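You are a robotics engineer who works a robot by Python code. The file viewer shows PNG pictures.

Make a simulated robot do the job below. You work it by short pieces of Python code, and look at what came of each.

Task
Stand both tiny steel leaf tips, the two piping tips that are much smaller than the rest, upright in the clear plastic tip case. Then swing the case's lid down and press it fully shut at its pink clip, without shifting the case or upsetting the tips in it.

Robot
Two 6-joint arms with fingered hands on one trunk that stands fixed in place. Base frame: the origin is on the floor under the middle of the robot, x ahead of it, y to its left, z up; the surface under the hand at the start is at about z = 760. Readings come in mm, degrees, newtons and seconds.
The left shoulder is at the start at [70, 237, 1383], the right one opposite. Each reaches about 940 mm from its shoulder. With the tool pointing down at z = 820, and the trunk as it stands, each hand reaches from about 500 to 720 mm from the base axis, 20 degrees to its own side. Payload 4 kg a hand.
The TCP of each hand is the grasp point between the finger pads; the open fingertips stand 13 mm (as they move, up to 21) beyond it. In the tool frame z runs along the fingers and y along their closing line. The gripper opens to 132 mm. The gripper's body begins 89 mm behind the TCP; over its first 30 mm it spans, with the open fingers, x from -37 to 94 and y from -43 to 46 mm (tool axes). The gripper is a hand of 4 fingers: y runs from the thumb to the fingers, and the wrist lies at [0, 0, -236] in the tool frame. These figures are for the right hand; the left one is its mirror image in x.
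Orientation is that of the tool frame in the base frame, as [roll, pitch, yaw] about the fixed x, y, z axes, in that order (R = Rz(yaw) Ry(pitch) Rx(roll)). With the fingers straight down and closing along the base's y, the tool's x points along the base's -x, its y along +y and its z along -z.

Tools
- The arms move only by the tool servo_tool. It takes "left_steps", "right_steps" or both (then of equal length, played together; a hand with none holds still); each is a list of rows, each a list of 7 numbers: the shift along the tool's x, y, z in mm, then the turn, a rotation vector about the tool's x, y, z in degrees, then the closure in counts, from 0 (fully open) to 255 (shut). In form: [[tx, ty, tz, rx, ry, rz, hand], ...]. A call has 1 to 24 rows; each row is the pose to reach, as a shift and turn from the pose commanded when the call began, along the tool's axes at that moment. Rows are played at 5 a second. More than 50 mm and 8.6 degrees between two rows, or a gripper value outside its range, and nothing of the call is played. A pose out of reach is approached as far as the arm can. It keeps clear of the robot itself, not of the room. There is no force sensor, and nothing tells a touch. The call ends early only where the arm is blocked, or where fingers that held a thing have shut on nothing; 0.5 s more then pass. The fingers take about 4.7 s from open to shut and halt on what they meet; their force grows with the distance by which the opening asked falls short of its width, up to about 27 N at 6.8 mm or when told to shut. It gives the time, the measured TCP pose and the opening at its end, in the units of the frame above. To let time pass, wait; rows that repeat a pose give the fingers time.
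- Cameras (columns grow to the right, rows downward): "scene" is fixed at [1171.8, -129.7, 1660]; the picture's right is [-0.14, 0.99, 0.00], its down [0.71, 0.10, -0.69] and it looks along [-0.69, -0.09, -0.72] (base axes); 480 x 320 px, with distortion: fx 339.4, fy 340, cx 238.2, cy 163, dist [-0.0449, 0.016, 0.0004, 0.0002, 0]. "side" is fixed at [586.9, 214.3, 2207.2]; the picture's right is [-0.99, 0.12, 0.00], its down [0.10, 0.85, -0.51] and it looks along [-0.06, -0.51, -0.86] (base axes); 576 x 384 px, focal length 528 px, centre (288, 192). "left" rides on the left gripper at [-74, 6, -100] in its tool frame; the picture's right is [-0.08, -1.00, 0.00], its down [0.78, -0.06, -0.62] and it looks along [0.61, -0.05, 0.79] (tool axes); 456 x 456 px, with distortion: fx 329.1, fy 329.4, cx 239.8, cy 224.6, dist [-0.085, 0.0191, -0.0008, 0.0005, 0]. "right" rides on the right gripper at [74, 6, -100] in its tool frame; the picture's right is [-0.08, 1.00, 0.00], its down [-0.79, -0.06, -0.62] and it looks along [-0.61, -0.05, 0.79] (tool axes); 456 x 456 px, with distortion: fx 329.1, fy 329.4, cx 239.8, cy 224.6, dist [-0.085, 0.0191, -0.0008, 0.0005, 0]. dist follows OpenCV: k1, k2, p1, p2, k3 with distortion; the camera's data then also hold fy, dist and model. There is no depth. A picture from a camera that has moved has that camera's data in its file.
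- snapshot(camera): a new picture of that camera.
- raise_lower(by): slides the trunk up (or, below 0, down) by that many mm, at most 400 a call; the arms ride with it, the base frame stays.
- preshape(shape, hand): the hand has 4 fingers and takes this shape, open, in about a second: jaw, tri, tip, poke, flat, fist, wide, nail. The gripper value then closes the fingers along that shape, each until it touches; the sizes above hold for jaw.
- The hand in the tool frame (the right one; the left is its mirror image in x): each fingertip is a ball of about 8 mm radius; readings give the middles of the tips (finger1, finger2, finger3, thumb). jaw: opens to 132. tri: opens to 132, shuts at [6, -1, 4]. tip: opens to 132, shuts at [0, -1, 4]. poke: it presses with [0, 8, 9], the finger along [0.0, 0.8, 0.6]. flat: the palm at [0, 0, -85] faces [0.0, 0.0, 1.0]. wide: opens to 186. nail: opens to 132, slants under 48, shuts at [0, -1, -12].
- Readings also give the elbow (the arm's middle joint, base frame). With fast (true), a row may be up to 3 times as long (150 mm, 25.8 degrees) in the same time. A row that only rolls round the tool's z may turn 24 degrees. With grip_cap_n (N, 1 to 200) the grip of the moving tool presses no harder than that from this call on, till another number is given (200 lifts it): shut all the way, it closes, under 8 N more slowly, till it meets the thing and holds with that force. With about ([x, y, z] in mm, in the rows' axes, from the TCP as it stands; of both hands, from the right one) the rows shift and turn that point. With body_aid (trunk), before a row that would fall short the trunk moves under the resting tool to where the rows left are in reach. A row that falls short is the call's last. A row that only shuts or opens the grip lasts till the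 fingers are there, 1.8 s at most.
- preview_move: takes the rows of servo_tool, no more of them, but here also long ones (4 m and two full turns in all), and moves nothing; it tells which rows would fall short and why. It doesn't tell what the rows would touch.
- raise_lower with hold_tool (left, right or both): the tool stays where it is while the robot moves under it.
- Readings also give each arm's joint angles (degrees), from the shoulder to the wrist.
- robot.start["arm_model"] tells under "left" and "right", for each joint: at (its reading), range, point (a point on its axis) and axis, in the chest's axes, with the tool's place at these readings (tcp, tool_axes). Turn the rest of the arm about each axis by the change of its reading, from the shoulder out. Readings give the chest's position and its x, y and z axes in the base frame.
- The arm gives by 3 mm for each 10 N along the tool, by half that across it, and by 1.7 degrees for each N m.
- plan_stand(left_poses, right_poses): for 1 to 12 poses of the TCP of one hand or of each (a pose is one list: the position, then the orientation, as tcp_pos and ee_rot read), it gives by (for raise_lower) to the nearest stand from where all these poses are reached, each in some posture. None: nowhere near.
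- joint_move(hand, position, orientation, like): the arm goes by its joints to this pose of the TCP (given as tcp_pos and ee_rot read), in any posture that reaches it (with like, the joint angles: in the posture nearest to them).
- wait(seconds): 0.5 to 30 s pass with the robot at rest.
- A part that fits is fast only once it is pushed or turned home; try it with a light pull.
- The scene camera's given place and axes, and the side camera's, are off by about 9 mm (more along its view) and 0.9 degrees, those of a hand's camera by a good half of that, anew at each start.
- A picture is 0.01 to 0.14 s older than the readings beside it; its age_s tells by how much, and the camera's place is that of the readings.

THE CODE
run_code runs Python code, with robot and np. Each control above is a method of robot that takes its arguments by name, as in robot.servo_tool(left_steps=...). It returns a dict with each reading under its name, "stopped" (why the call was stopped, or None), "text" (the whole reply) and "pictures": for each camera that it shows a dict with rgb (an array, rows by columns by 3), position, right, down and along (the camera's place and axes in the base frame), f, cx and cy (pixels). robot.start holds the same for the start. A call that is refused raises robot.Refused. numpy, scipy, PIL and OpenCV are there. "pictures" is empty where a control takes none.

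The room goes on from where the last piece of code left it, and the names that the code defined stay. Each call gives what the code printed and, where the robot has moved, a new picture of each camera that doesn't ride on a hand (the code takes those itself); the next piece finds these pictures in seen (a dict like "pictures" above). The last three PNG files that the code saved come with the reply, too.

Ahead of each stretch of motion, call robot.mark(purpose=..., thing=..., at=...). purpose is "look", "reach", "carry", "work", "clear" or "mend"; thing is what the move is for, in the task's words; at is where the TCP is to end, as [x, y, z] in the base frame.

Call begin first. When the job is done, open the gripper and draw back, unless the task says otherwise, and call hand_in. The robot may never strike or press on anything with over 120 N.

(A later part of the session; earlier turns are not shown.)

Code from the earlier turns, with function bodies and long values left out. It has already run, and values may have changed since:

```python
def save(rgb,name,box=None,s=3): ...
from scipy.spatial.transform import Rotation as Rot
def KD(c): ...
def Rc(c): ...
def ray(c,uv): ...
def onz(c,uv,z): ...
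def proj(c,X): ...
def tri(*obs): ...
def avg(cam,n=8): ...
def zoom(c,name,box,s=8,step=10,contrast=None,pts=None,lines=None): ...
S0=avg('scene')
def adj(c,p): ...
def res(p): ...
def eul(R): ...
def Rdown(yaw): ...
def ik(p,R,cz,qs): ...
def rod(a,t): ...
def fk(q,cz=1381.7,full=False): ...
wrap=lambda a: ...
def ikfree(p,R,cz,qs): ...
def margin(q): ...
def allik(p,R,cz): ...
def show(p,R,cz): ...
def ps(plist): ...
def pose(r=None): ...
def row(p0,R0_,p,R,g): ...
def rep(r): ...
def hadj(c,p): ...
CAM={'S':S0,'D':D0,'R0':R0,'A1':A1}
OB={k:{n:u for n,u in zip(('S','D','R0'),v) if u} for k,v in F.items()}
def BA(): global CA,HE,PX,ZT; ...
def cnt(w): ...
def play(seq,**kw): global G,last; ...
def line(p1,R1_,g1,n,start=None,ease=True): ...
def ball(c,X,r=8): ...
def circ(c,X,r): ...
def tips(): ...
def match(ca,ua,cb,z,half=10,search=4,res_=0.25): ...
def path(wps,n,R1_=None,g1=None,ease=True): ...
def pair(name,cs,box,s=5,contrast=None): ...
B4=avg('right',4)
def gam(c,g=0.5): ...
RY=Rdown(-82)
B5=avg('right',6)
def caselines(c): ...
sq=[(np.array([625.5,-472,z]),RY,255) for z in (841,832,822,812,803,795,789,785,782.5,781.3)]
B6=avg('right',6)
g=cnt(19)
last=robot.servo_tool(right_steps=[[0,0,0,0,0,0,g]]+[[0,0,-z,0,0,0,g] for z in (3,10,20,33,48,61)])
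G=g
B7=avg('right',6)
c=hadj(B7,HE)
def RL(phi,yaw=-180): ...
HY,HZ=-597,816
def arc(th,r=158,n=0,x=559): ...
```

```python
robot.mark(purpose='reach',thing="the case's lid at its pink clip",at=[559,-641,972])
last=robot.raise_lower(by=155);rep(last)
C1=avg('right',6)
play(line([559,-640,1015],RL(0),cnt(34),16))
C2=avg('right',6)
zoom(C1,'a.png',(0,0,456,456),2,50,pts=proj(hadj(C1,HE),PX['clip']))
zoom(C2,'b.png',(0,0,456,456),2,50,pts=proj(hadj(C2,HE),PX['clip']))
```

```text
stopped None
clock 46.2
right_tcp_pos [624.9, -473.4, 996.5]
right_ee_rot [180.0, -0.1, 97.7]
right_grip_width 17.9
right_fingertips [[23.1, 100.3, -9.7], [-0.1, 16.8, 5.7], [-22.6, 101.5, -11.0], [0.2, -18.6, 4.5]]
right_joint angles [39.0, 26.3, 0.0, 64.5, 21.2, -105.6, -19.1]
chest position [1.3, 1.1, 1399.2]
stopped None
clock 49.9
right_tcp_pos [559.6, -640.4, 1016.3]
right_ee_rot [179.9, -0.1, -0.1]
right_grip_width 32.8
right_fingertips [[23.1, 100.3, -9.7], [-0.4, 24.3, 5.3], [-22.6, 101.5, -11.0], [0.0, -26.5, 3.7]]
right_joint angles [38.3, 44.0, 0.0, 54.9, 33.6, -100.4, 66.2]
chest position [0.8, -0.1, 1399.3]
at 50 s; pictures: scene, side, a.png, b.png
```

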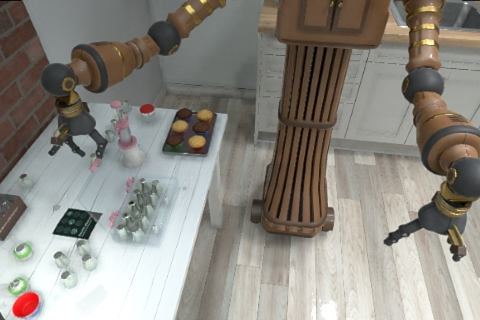

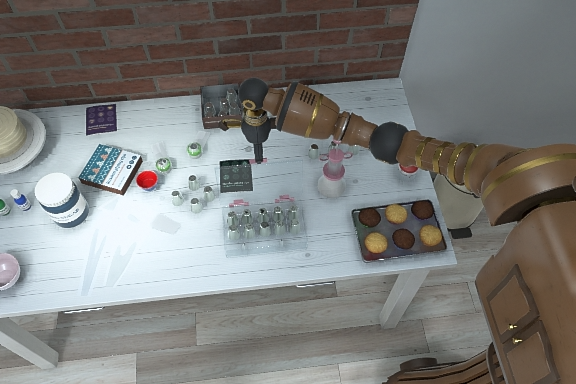

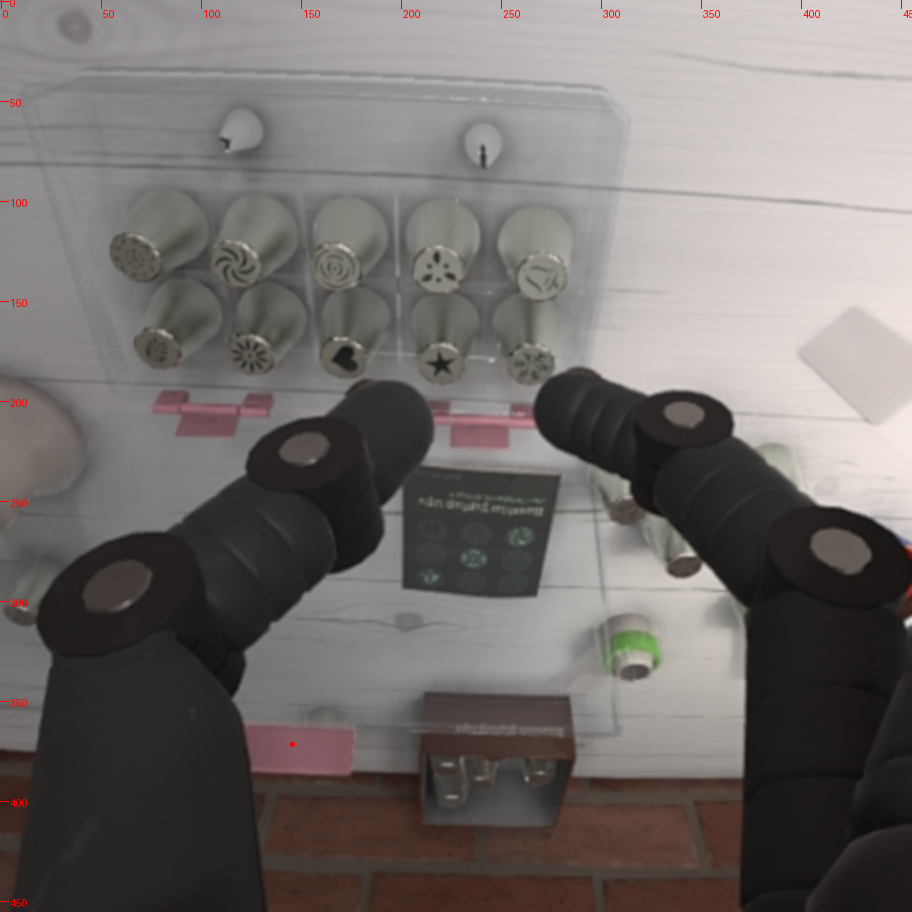

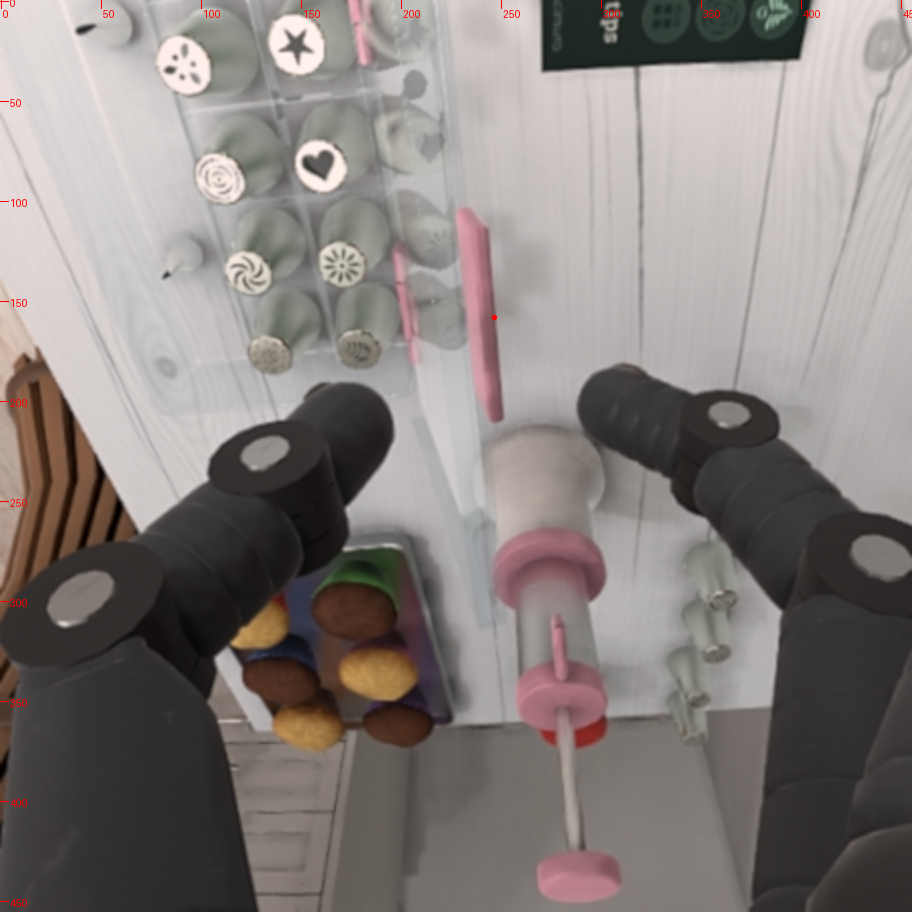

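```python
zoom(C2,'a.png',(190,80,280,330),4,10,contrast=(10,100))
zoom(C1,'b.png',(110,330,330,410),5,10,contrast=(10,100))
zoom(C1,'c.png',(60,170,320,240),5,10)
```

```text
at 50 s; pictures: a.png, b.png, c.png
```

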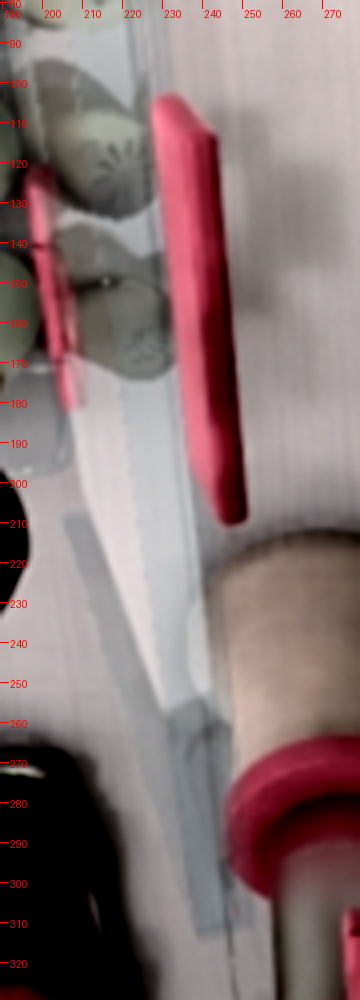

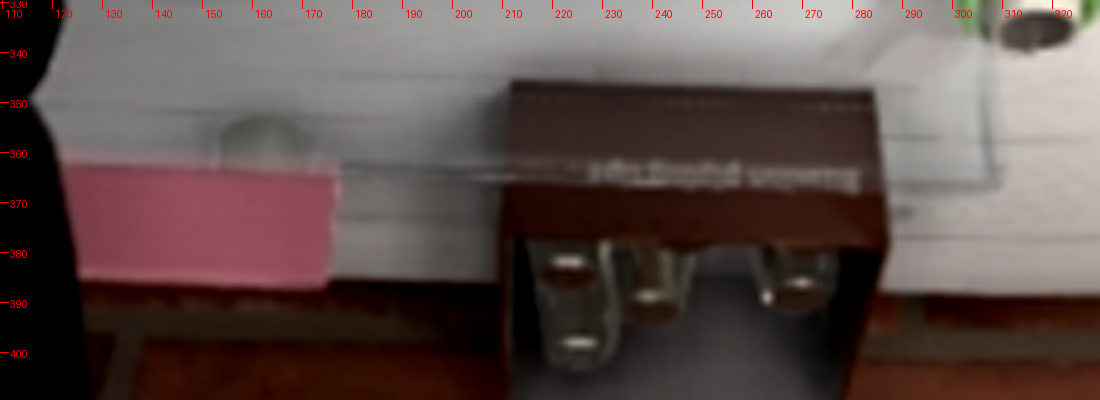

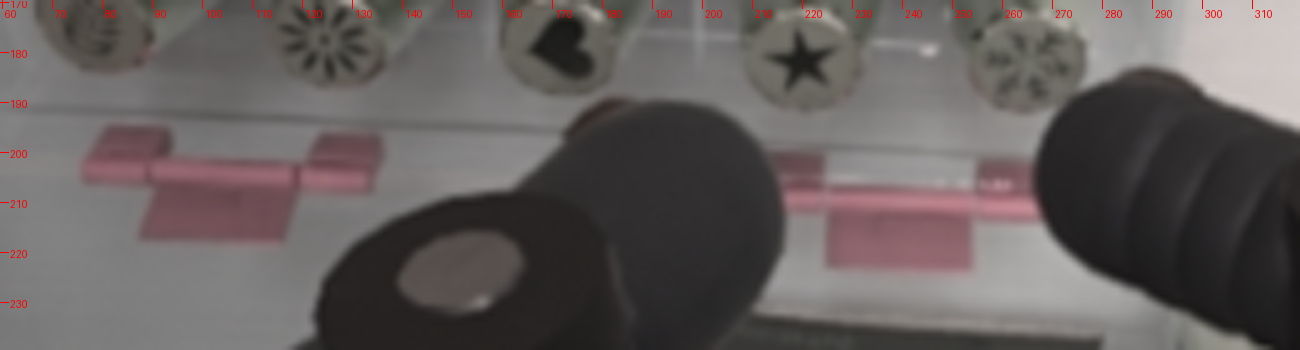

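```python
CAM['C1']=C1;CAM['C2']=C2
for k,u in {'heart':(172,178),'star':(220.2,181.2),'b01':(124.6,176.7),'b04':(264.6,181.6),'hL':(76,203.8),'hR':(134.3,205.7),'knotA':(36.5,13),'card3':(200.5,293.5),'card2':(279.5,236.5),'knotB':(203.5,310.5)}.items():OB[k]['C1']=u
for k,u in {'heart':(159.5,82),'star':(147.5,21.7),'b01':(170.5,131.5),'b00':(178.7,173.5),'b10':(134,176.5),'hL':(207.3,180.7),'hR':(198.5,122.5),'knotA':(82.5,183),'card3':(399,28.5),'card1':(270,35),'knotB':(442,22)}.items():OB[k]['C2']=u
for k in ('h1','h2'):OB.pop(k)
OB['clipA']={'C1':(175.3,386.7),'C2':(240.3,113),'R0':(105,267.5)}
OB['clipB']={'C1':(177,363.5),'C2':(231,103.5),'R0':(113.5,257)}
OB['clipC']={'C2':(247.8,210),'R0':(86,227.5)}
BA()
for k in ('hL','hR','clip','clipA','clipB','clipC','heart'):
    X=PX[k];H=(PX['hL']+PX['hR'])/2;d=X-H
    print(k,X,round(np.hypot(d[1],d[2]),1),round(np.degrees(np.arctan2(d[2],d[1])),1))
def onx(c,uv,x):
    o,d=ray(c,uv);return o+d*(x-o[0])/d[0]
c=CA['C2']
for n,u,x in [('clip root in',(227.3,104),585),('clip root out',(234,103),585),('clip end in',(236.5,113),585),('clip end out',(244,113),585),('lid corner in',(238.5,313.5),436),('lid corner mid',(247,312.5),436),('lid corner out',(252.5,311.5),436)]:
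    X=onx(c,u,x);d=X-H;t=np.radians(105);print(n,X,'r',round(d[1]*np.cos(t)+d[2]*np.sin(t),1),'n',round(-d[1]*np.sin(t)+d[2]*np.cos(t),1))
```

```text
cost 48.5 HE [-0.3, 0.53, 2.36, 0.13, -0.26, 0.28] [0.6 1.6 2.  0.1 0.1 0.1] ZT 761.0 2.6
hL [ 459.6 -596.9  816.5] 0.5 72.0
hR [ 520.9 -597.2  815.5] 0.5 -108.0
clip [ 560.2 -641.1  971. ] 161.2 105.8
clipA [ 584.4 -642.   980.6] 170.6 105.3
clipB [ 583.9 -637.7  965.2] 154.6 105.2
clipC [ 534.7 -641.6  980.2] 170.1 105.2
heart [ 560.2 -567.6  808.3] 30.5 -14.7
clip root in [ 585.  -636.3  969.1] r 158.1 n -1.7
clip root out [ 585.  -639.3  968.6] r 158.3 n 1.3
clip end in [ 585.  -640.5  981.9] r 171.5 n -1.0
clip end out [ 585.  -643.5  982.7] r 173.1 n 1.8
lid corner in [ 436.  -628.   968.7] r 155.5 n -9.6
lid corner mid [ 436.  -634.1  968.2] r 156.6 n -3.6
lid corner out [ 436.  -638.1  967.6] r 157.0 n 0.5
at 50 s; pictures: none, as the robot has not moved
```

```python
FB=np.array([0,14.5,5.2]);TB=np.array([0,-16.5,4.])
def lidpose(th,rt=167,dn=0):
    ph=55+(-13-55)*max(th,0)/105.2;R=RL(ph);t=np.radians(th)
    er=np.array([0,np.cos(t),np.sin(t)]);en=np.array([0,-np.sin(t),np.cos(t)])
    return arc(th,rt-(R@TB)@er,9.5+dn-(R@FB)@en,559.5),R
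def lidrn(X,th):
    t=np.radians(th);d=np.atleast_2d(X)-[0,HY,HZ];return np.c_[d[:,1]*np.cos(t)+d[:,2]*np.sin(t),-d[:,1]*np.sin(t)+d[:,2]*np.cos(t)]
p_,R_=pose()
for th in (105,90,60,30,0):
    p,R=lidpose(th);print(th,p,lidrn([p+R@FB,p+R@TB],th).ravel(),show(p,R,1399.3))
pv=robot.preview_move(right_steps=[row(p_,R_,*lidpose(th),G) for th in (105,90,75,60,45,30,15,0,-3)]);print(pv['text'])
assert 'every row is in reach' in pv['text']
g=cnt(13)
pa,Ra=lidpose(105.2,186,4.5);pb,Rb=lidpose(105.2,167,4.5)
sq=line(pa,Ra,cnt(17),4,ease=False);sq+=line(pb,Rb,g,4,start=sq[-1],ease=False)
play(sq,grip_cap_n=200)
print(lidrn(tips(),105.2))
C3=avg('right',4);zoom(C3,'a.png',(0,0,456,456),2,50)
```

```text
105 [ 559.5 -636.4  983.1] [167.    9.5 167.  -21.5] 49 43 31 -143 96 -125 m19 | 49 43 31 37 -96 55 m19
90 [ 559.5 -592.3  986.1] [164.1   9.5 167.  -21.4] -73 138 60 -12 46 -121 m-7 | -73 138 60 168 -45 59 m-7 | 33 42 60 -143 100 -109 m15 | 33 42 60 37 -100 71 m15
60 [ 559.5 -510.6  958.9] [158.4   9.5 167.  -20.3] -71 152 81 -54 29 -69 m-5 | -71 152 81 126 -29 111 m-5 | 23 28 81 -170 104 -99 m-6 | 23 28 81 10 -104 81 m11
30 [ 559.5 -454.3  896.6] [153.1   9.5 167.  -18.2] 19 10 78 154 95 -96 m10 | 19 10 78 -26 -95 84 m20
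0 [ 559.5 -436.2  816.6] [148.2   9.5 167.  -15.2] 23 1 49 124 80 -76 m24 | 23 1 49 -56 -80 104 m24
every row is in reach
right fingertips at the last pose, as now bent (base frame): [[581.0, -485.0, 897.0], [558.0, -455.0, 826.0], [535.0, -485.0, 898.0], [558.0, -424.0, 785.0]]
stopped None
clock 52.0
right_tcp_pos [560.3, -641.5, 982.2]
right_ee_rot [-167.0, 0.0, 0.3]
right_grip_width 13.6
right_fingertips [[23.3, 102.9, -13.3], [0.1, 14.7, 5.2], [-23.0, 99.6, -9.8], [1.1, -15.2, 4.4]]
right_joint angles [52.0, 42.3, 0.0, 26.2, 34.8, -94.5, 52.5]
chest position [0.8, 0.0, 1399.3]
[[189.3 101.6]
 [167.4  14.3]
 [185.7  98.6]
 [167.1 -15.7]]
at 52 s; pictures: scene, side, a.png
```

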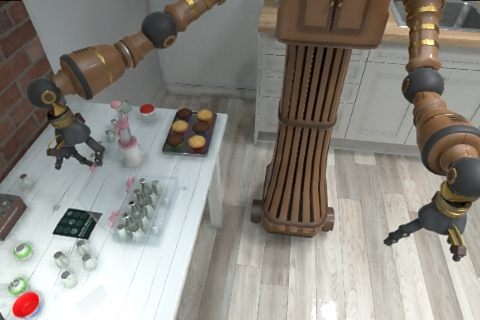

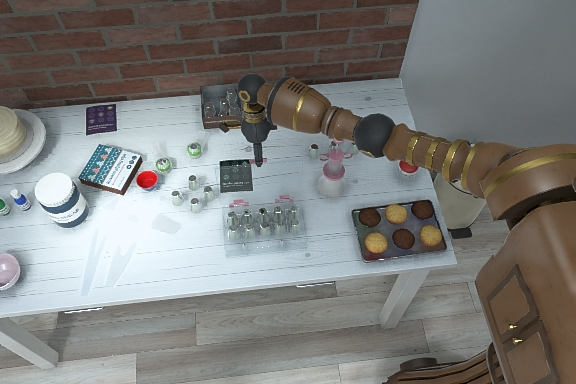

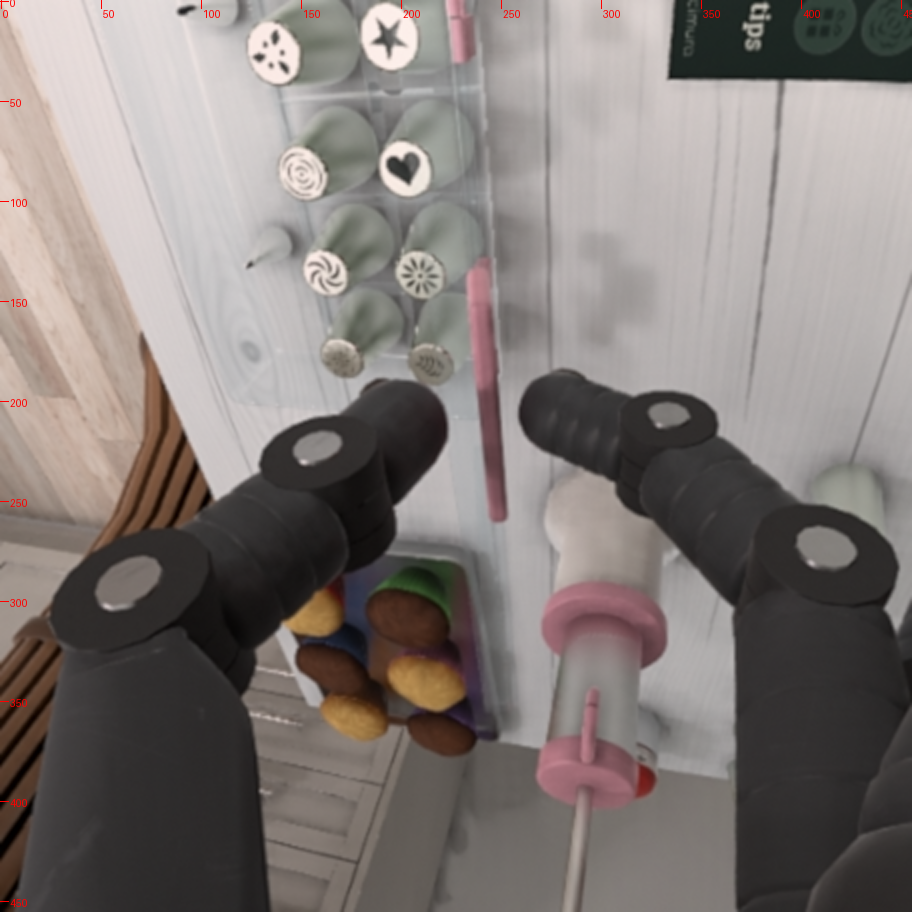

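```python
robot.mark(purpose='work',thing="swing the case's lid down",at=[559.5,-436,820])
play([(*lidpose(th),G) for th in (105,102.5,99,95,90,85,80,75,70,65,61,57.5,55)])
print(lidrn(tips(),55))
C4=avg('right',4);zoom(C4,'a.png',(0,0,456,456),2,50,lines=[proj(hadj(C4,HE),[arc(55,r,0,x) for r,x in((154.5,535),(170.5,535),(170.5,584.5),(154.5,584.5),(154.5,535))])])
D=avg('side',6);S=avg('scene',6)
pair('b.png',[S0,S],(90,160,190,260),6)
```

```text
stopped None
clock 55.0
right_tcp_pos [558.5, -497.2, 950.1]
right_ee_rot [160.6, -0.1, -0.3]
right_grip_width 13.1
right_fingertips [[23.2, 103.9, -12.0], [0.0, 15.0, 6.0], [-23.0, 99.6, -9.8], [1.1, -15.2, 4.4]]
right_joint angles [22.3, 24.8, 0.0, 82.4, 3.9, -103.3, 82.0]
chest position [1.0, 0.4, 1399.3]
[[150.7  98.6]
 [157.3   8. ]
 [149.8  93.6]
 [166.9 -20.7]]
at 55 s; pictures: scene, side, a.png, t.png, b.png
```

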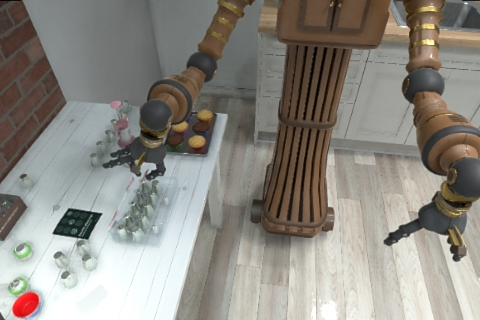

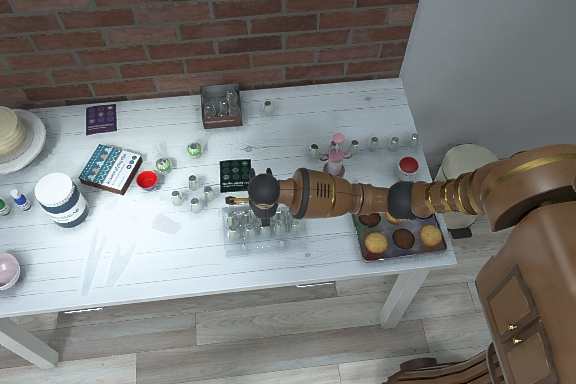

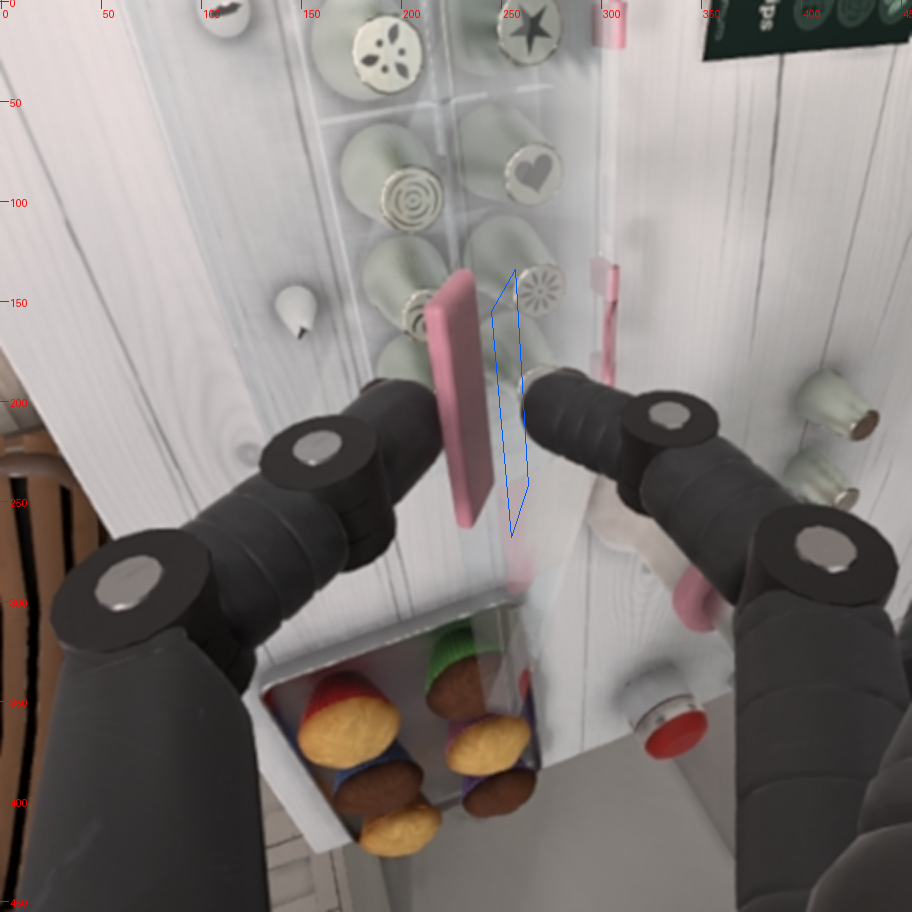

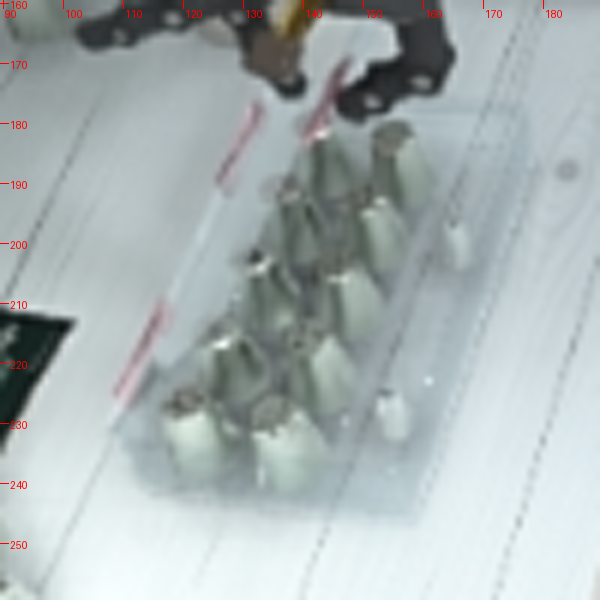

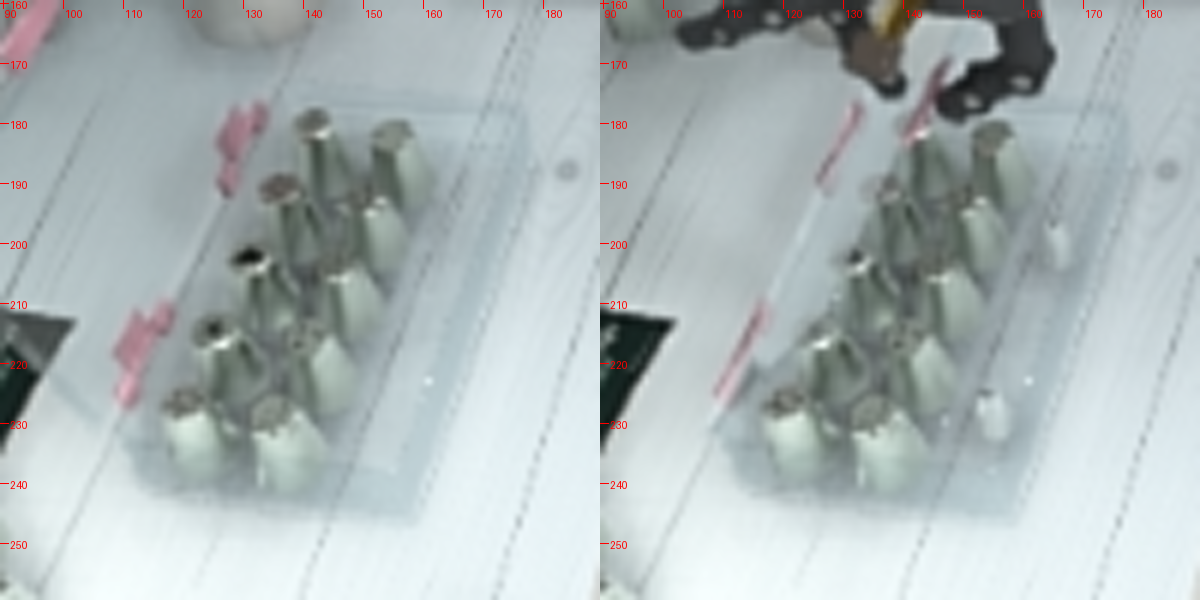

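```python
play([(*lidpose(th,166),G) for th in (53,50,46,42,38,34,30,26,22,18,14.5,11.5,9,7,5,3.5,2.5)])
print(lidrn(tips(),0))
def cliplines(c,th,n=0): return proj(c,[arc(th,r,n,x) for r,x in((154.5,535),(170.5,535),(170.5,584.5),(154.5,584.5),(154.5,535))])
C5=avg('right',6);c=hadj(C5,HE);zoom(C5,'a.png',(0,0,456,456),2,50,lines=[cliplines(c,0)])
zoom(C5,'c.png',(150,40,330,340),4,10,contrast=(20,100))
S5=avg('scene',6);D5=avg('side',6)
zoom(S5,'b.png',(90,160,220,260),8)
```

```text
stopped None
clock 58.7
right_tcp_pos [559.6, -436.9, 824.9]
right_ee_rot [126.7, 0.0, 0.3]
right_grip_width 13.1
right_fingertips [[23.2, 103.9, -12.0], [0.0, 15.0, 6.0], [-23.0, 99.6, -9.8], [0.7, -17.0, 3.9]]
right_joint angles [22.3, 1.0, 0.0, 53.3, -53.3, -80.7, 101.1]
chest position [1.0, 0.1, 1399.3]
[[107.8  99.4]
 [146.3  17.3]
 [108.3  94.6]
 [167.1  -7.1]]
at 59 s; pictures: scene, side, a.png, c.png, b.png
```

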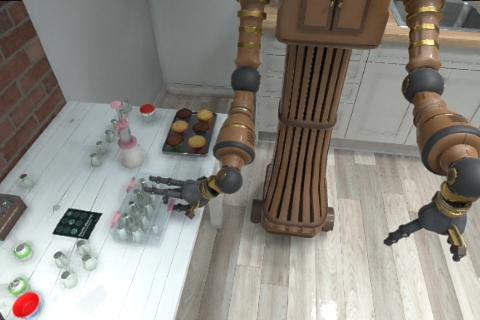

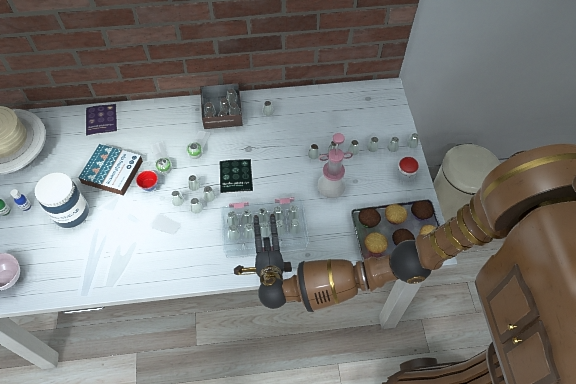

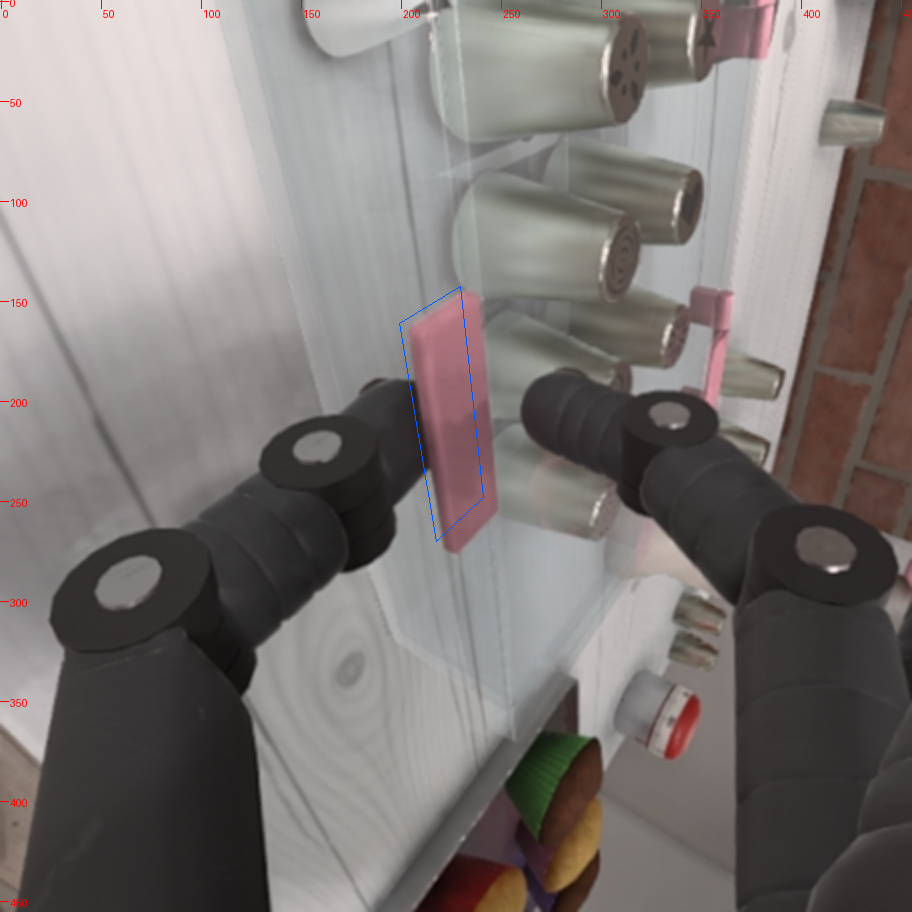

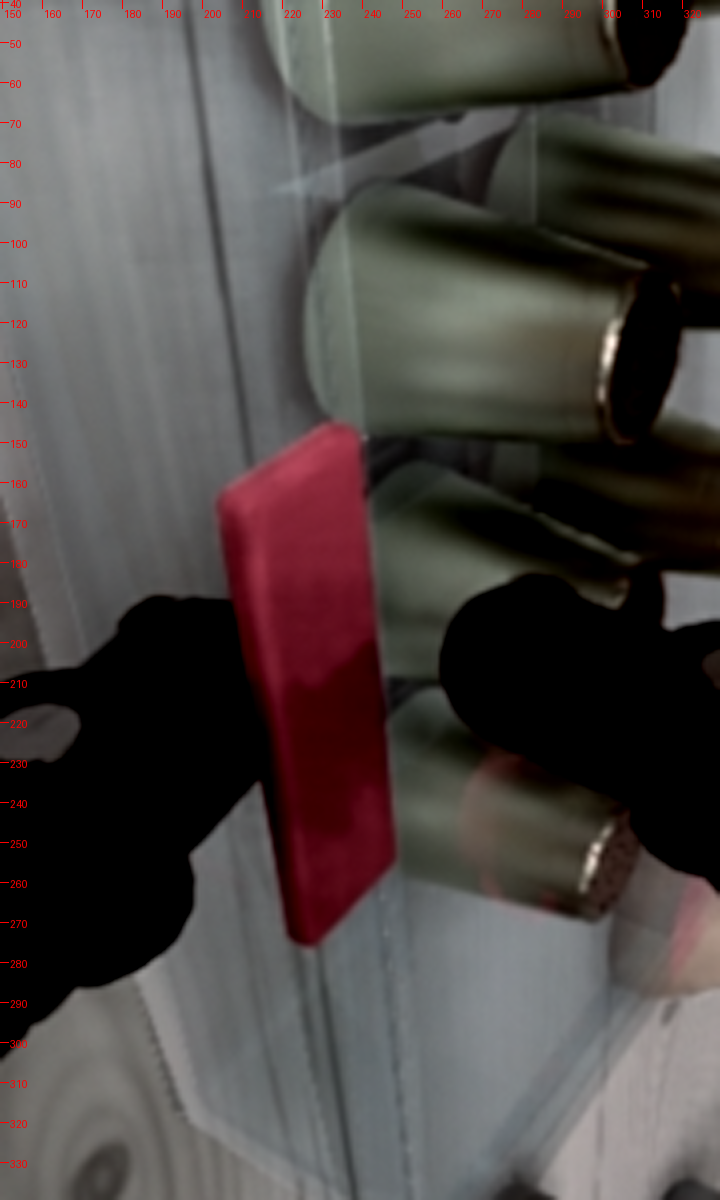

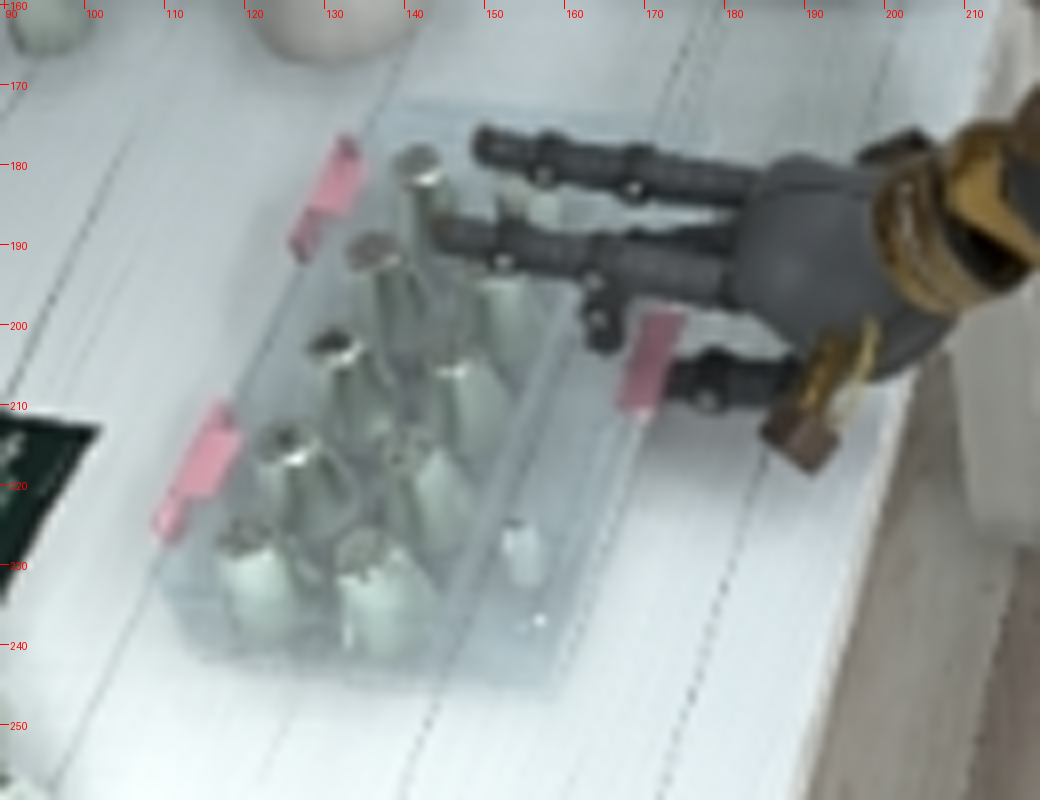

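```python
robot.mark(purpose='work',thing="press the lid shut at its pink clip",at=[559.5,-434.5,811])
p_,RP=pose()
play([(p_+[0,1.2,-2],RP,G),(p_+[0,2.4,-4],RP,G)])
print(lidrn(tips(),0))
C6=avg('right',6);S6=avg('scene',8)
pair('a.png',[C5,C6],(170,0,340,380),3,contrast=(15,100))
def pinkc(c,box):
    a=np.asarray(c['rgb'],float)[box[1]:box[3],box[0]:box[2]];w=np.clip(a[...,0]-a[...,1],0,None)
    yy,xx=np.mgrid[box[1]:box[3],box[0]:box[2]];return round((w*xx).sum()/w.sum(),2),round((w*yy).sum()/w.sum(),2),round(w.sum())
print(pinkc(S5,(163,193,179,216)),pinkc(S6,(163,193,179,216)),proj(CA['S'],[arc(0,162.5,n,559.7) for n in (0,3,6)]).round(2).tolist())
```

```text
stopped None
clock 59.4
right_tcp_pos [559.3, -436.7, 820.1]
right_ee_rot [126.7, 0.0, 0.3]
right_grip_width 13.1
right_fingertips [[23.2, 103.9, -12.0], [0.0, 15.0, 6.0], [-23.0, 99.6, -9.8], [0.7, -17.0, 3.9]]
right_joint angles [22.5, 0.9, 0.0, 52.4, -53.5, -80.3, 101.7]
chest position [1.1, 0.2, 1399.3]
[[108.   94.6]
 [146.5  12.5]
 [108.5  89.8]
 [167.3 -11.9]]
(np.float64(170.84), np.float64(205.12), 1746) (np.float64(170.99), np.float64(206.13), 1714) [[170.98, 205.43], [170.84, 204.85], [170.7, 204.26]]
at 59 s; pictures: scene, side, t.png, a.png
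```

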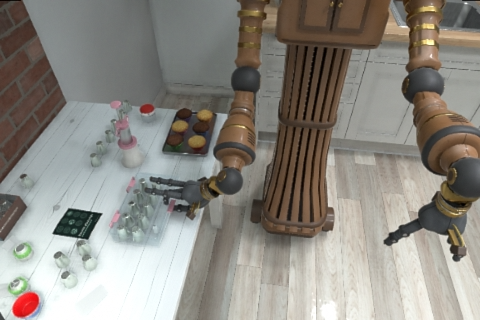

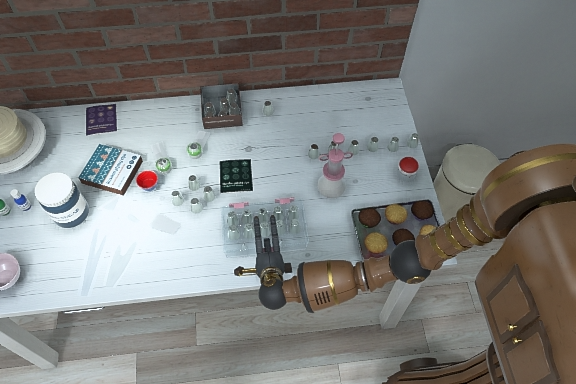

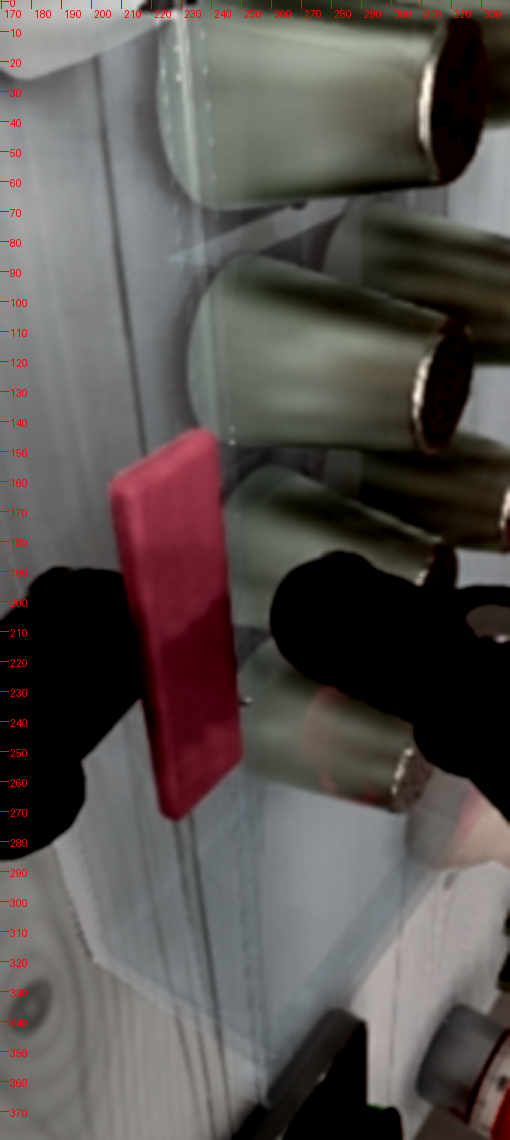

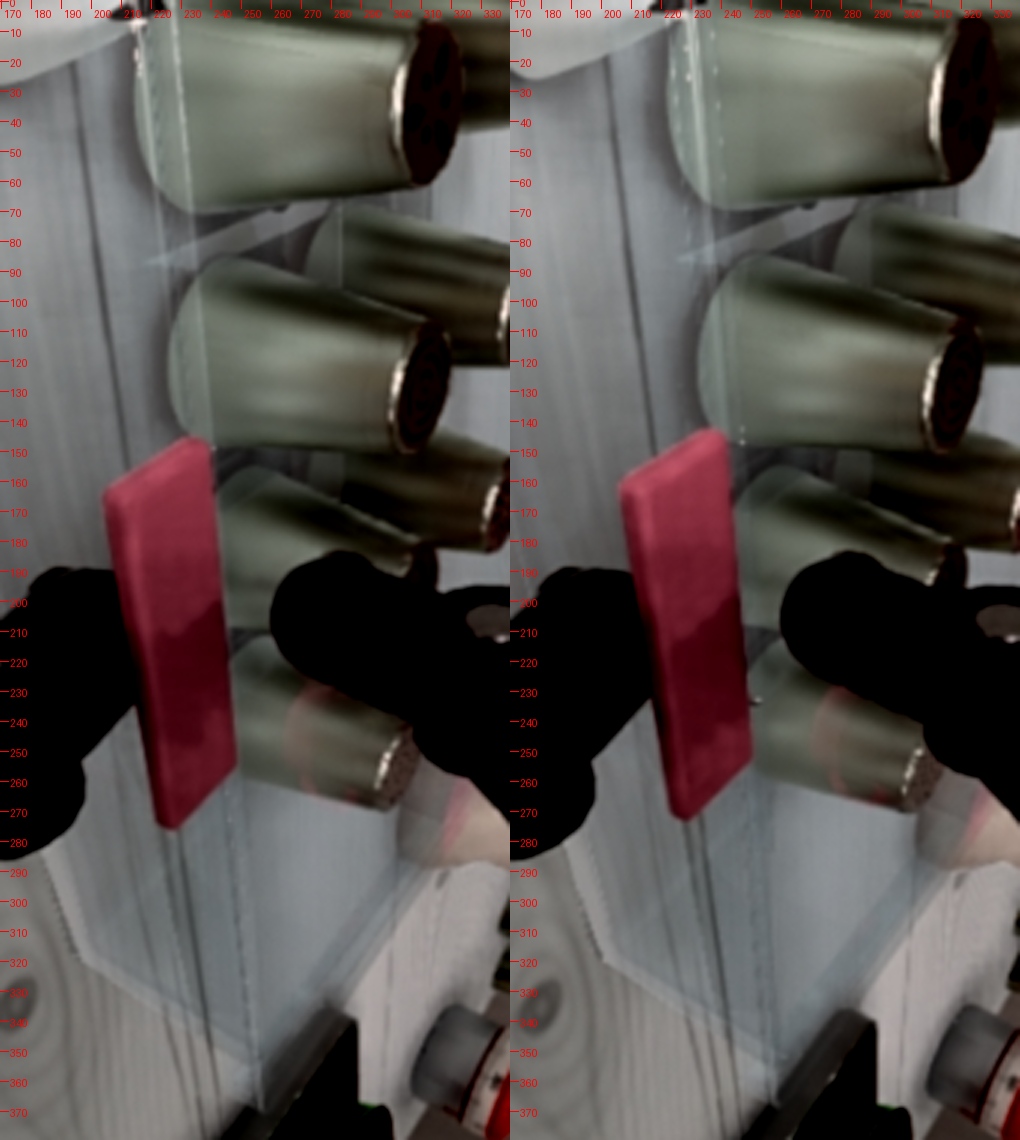

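```python
p_,RP=pose()
play([(p_+[0,0.4,-2.2],RP,G),(p_+[0,0.8,-4.4],RP,G)])
print(lidrn(tips(),0))
C7=avg('right',6);S7=avg('scene',8)
pair('a.png',[C6,C7],(170,0,340,380),3,contrast=(15,100))
print(pinkc(S7,(163,193,179,216)))
```

```text
stopped None
clock 60.2
right_tcp_pos [558.5, -434.8, 815.5]
right_ee_rot [126.7, 0.0, 0.3]
right_grip_width 13.1
right_fingertips [[23.2, 103.9, -12.0], [0.0, 15.0, 6.0], [-23.0, 99.6, -9.8], [0.7, -17.0, 3.9]]
right_joint angles [22.7, 0.8, 0.0, 51.3, -53.7, -79.9, 102.5]
chest position [0.8, 0.2, 1399.3]
[[109.9  90. ]
 [148.4   7.9]
 [110.4  85.2]
 [169.2 -16.5]]
(np.float64(171.03), np.float64(206.21), 1827)
at 60 s; pictures: scene, side, t.png, a.png
```

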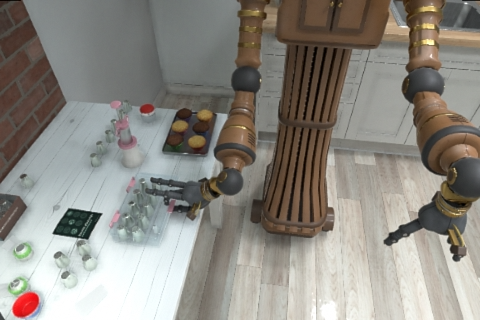

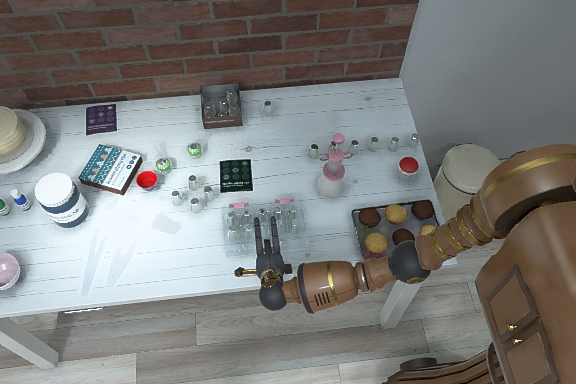

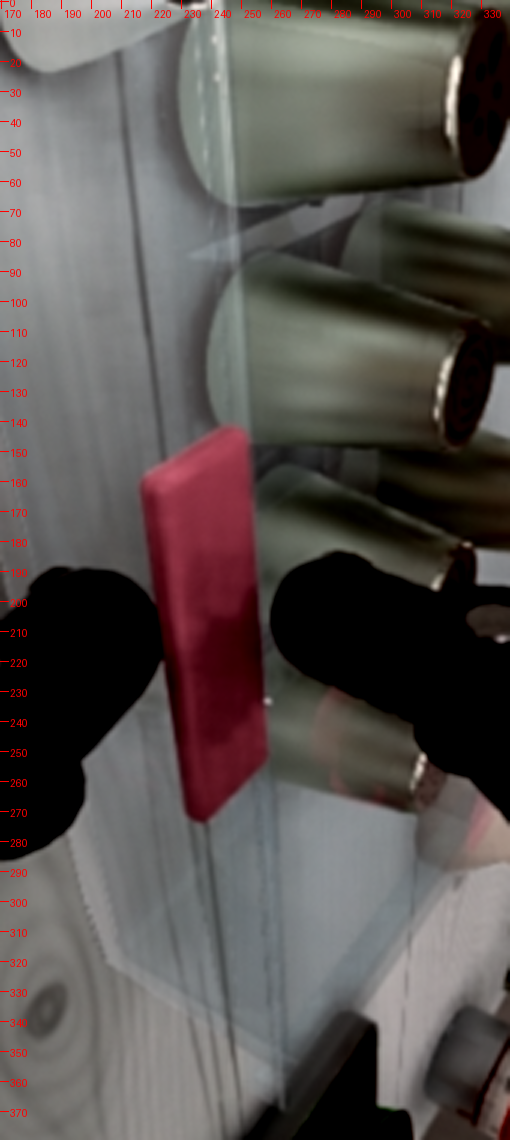

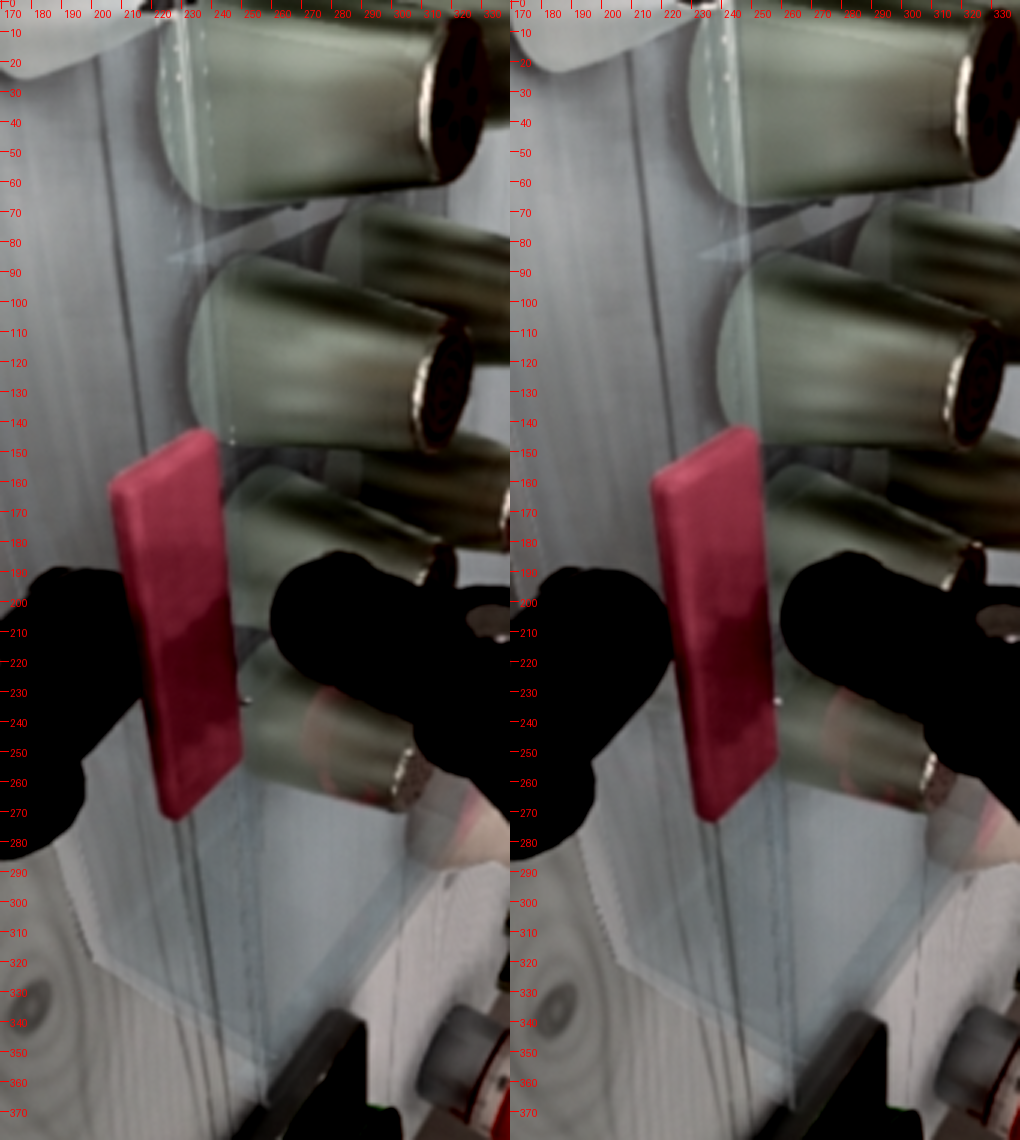

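```python
p_,RP=pose();pc=p_.copy()
play([(p_+[0,0,-z],RP,G) for z in (2,4,6,7.5,9)])
print(lidrn(tips(),0))
C8=avg('right',6);S8=avg('scene',8)
pair('a.png',[C7,C8],(170,0,360,380),3,contrast=(15,100))
print(pinkc(S8,(163,193,179,216)))
for b in [(122,173,138,195),(106,207,122,230)]: print(pinkc(S7,b),pinkc(S8,b))
```

```text
stopped None
clock 61.7
right_tcp_pos [560.6, -431.4, 811.4]
right_ee_rot [126.3, -0.4, 0.2]
right_grip_width 15.2
right_fingertips [[23.2, 103.9, -12.0], [0.1, 19.2, 5.9], [-23.0, 99.6, -9.8], [0.7, -17.0, 3.9]]
right_joint angles [23.7, 0.5, 0.0, 48.5, -54.7, -79.0, 104.4]
chest position [-0.6, 1.1, 1399.3]
[[113.8  86.4]
 [149.5   7.4]
 [114.5  81.3]
 [172.5 -20.6]]
(np.float64(170.94), np.float64(206.19), 1684)
(np.float64(131.0), np.float64(183.51), 1854) (np.float64(130.95), np.float64(183.55), 1873)
(np.float64(114.7), np.float64(218.0), 3192) (np.float64(114.67), np.float64(218.06), 3167)
at 62 s; pictures: scene, side, t.png, a.png
```

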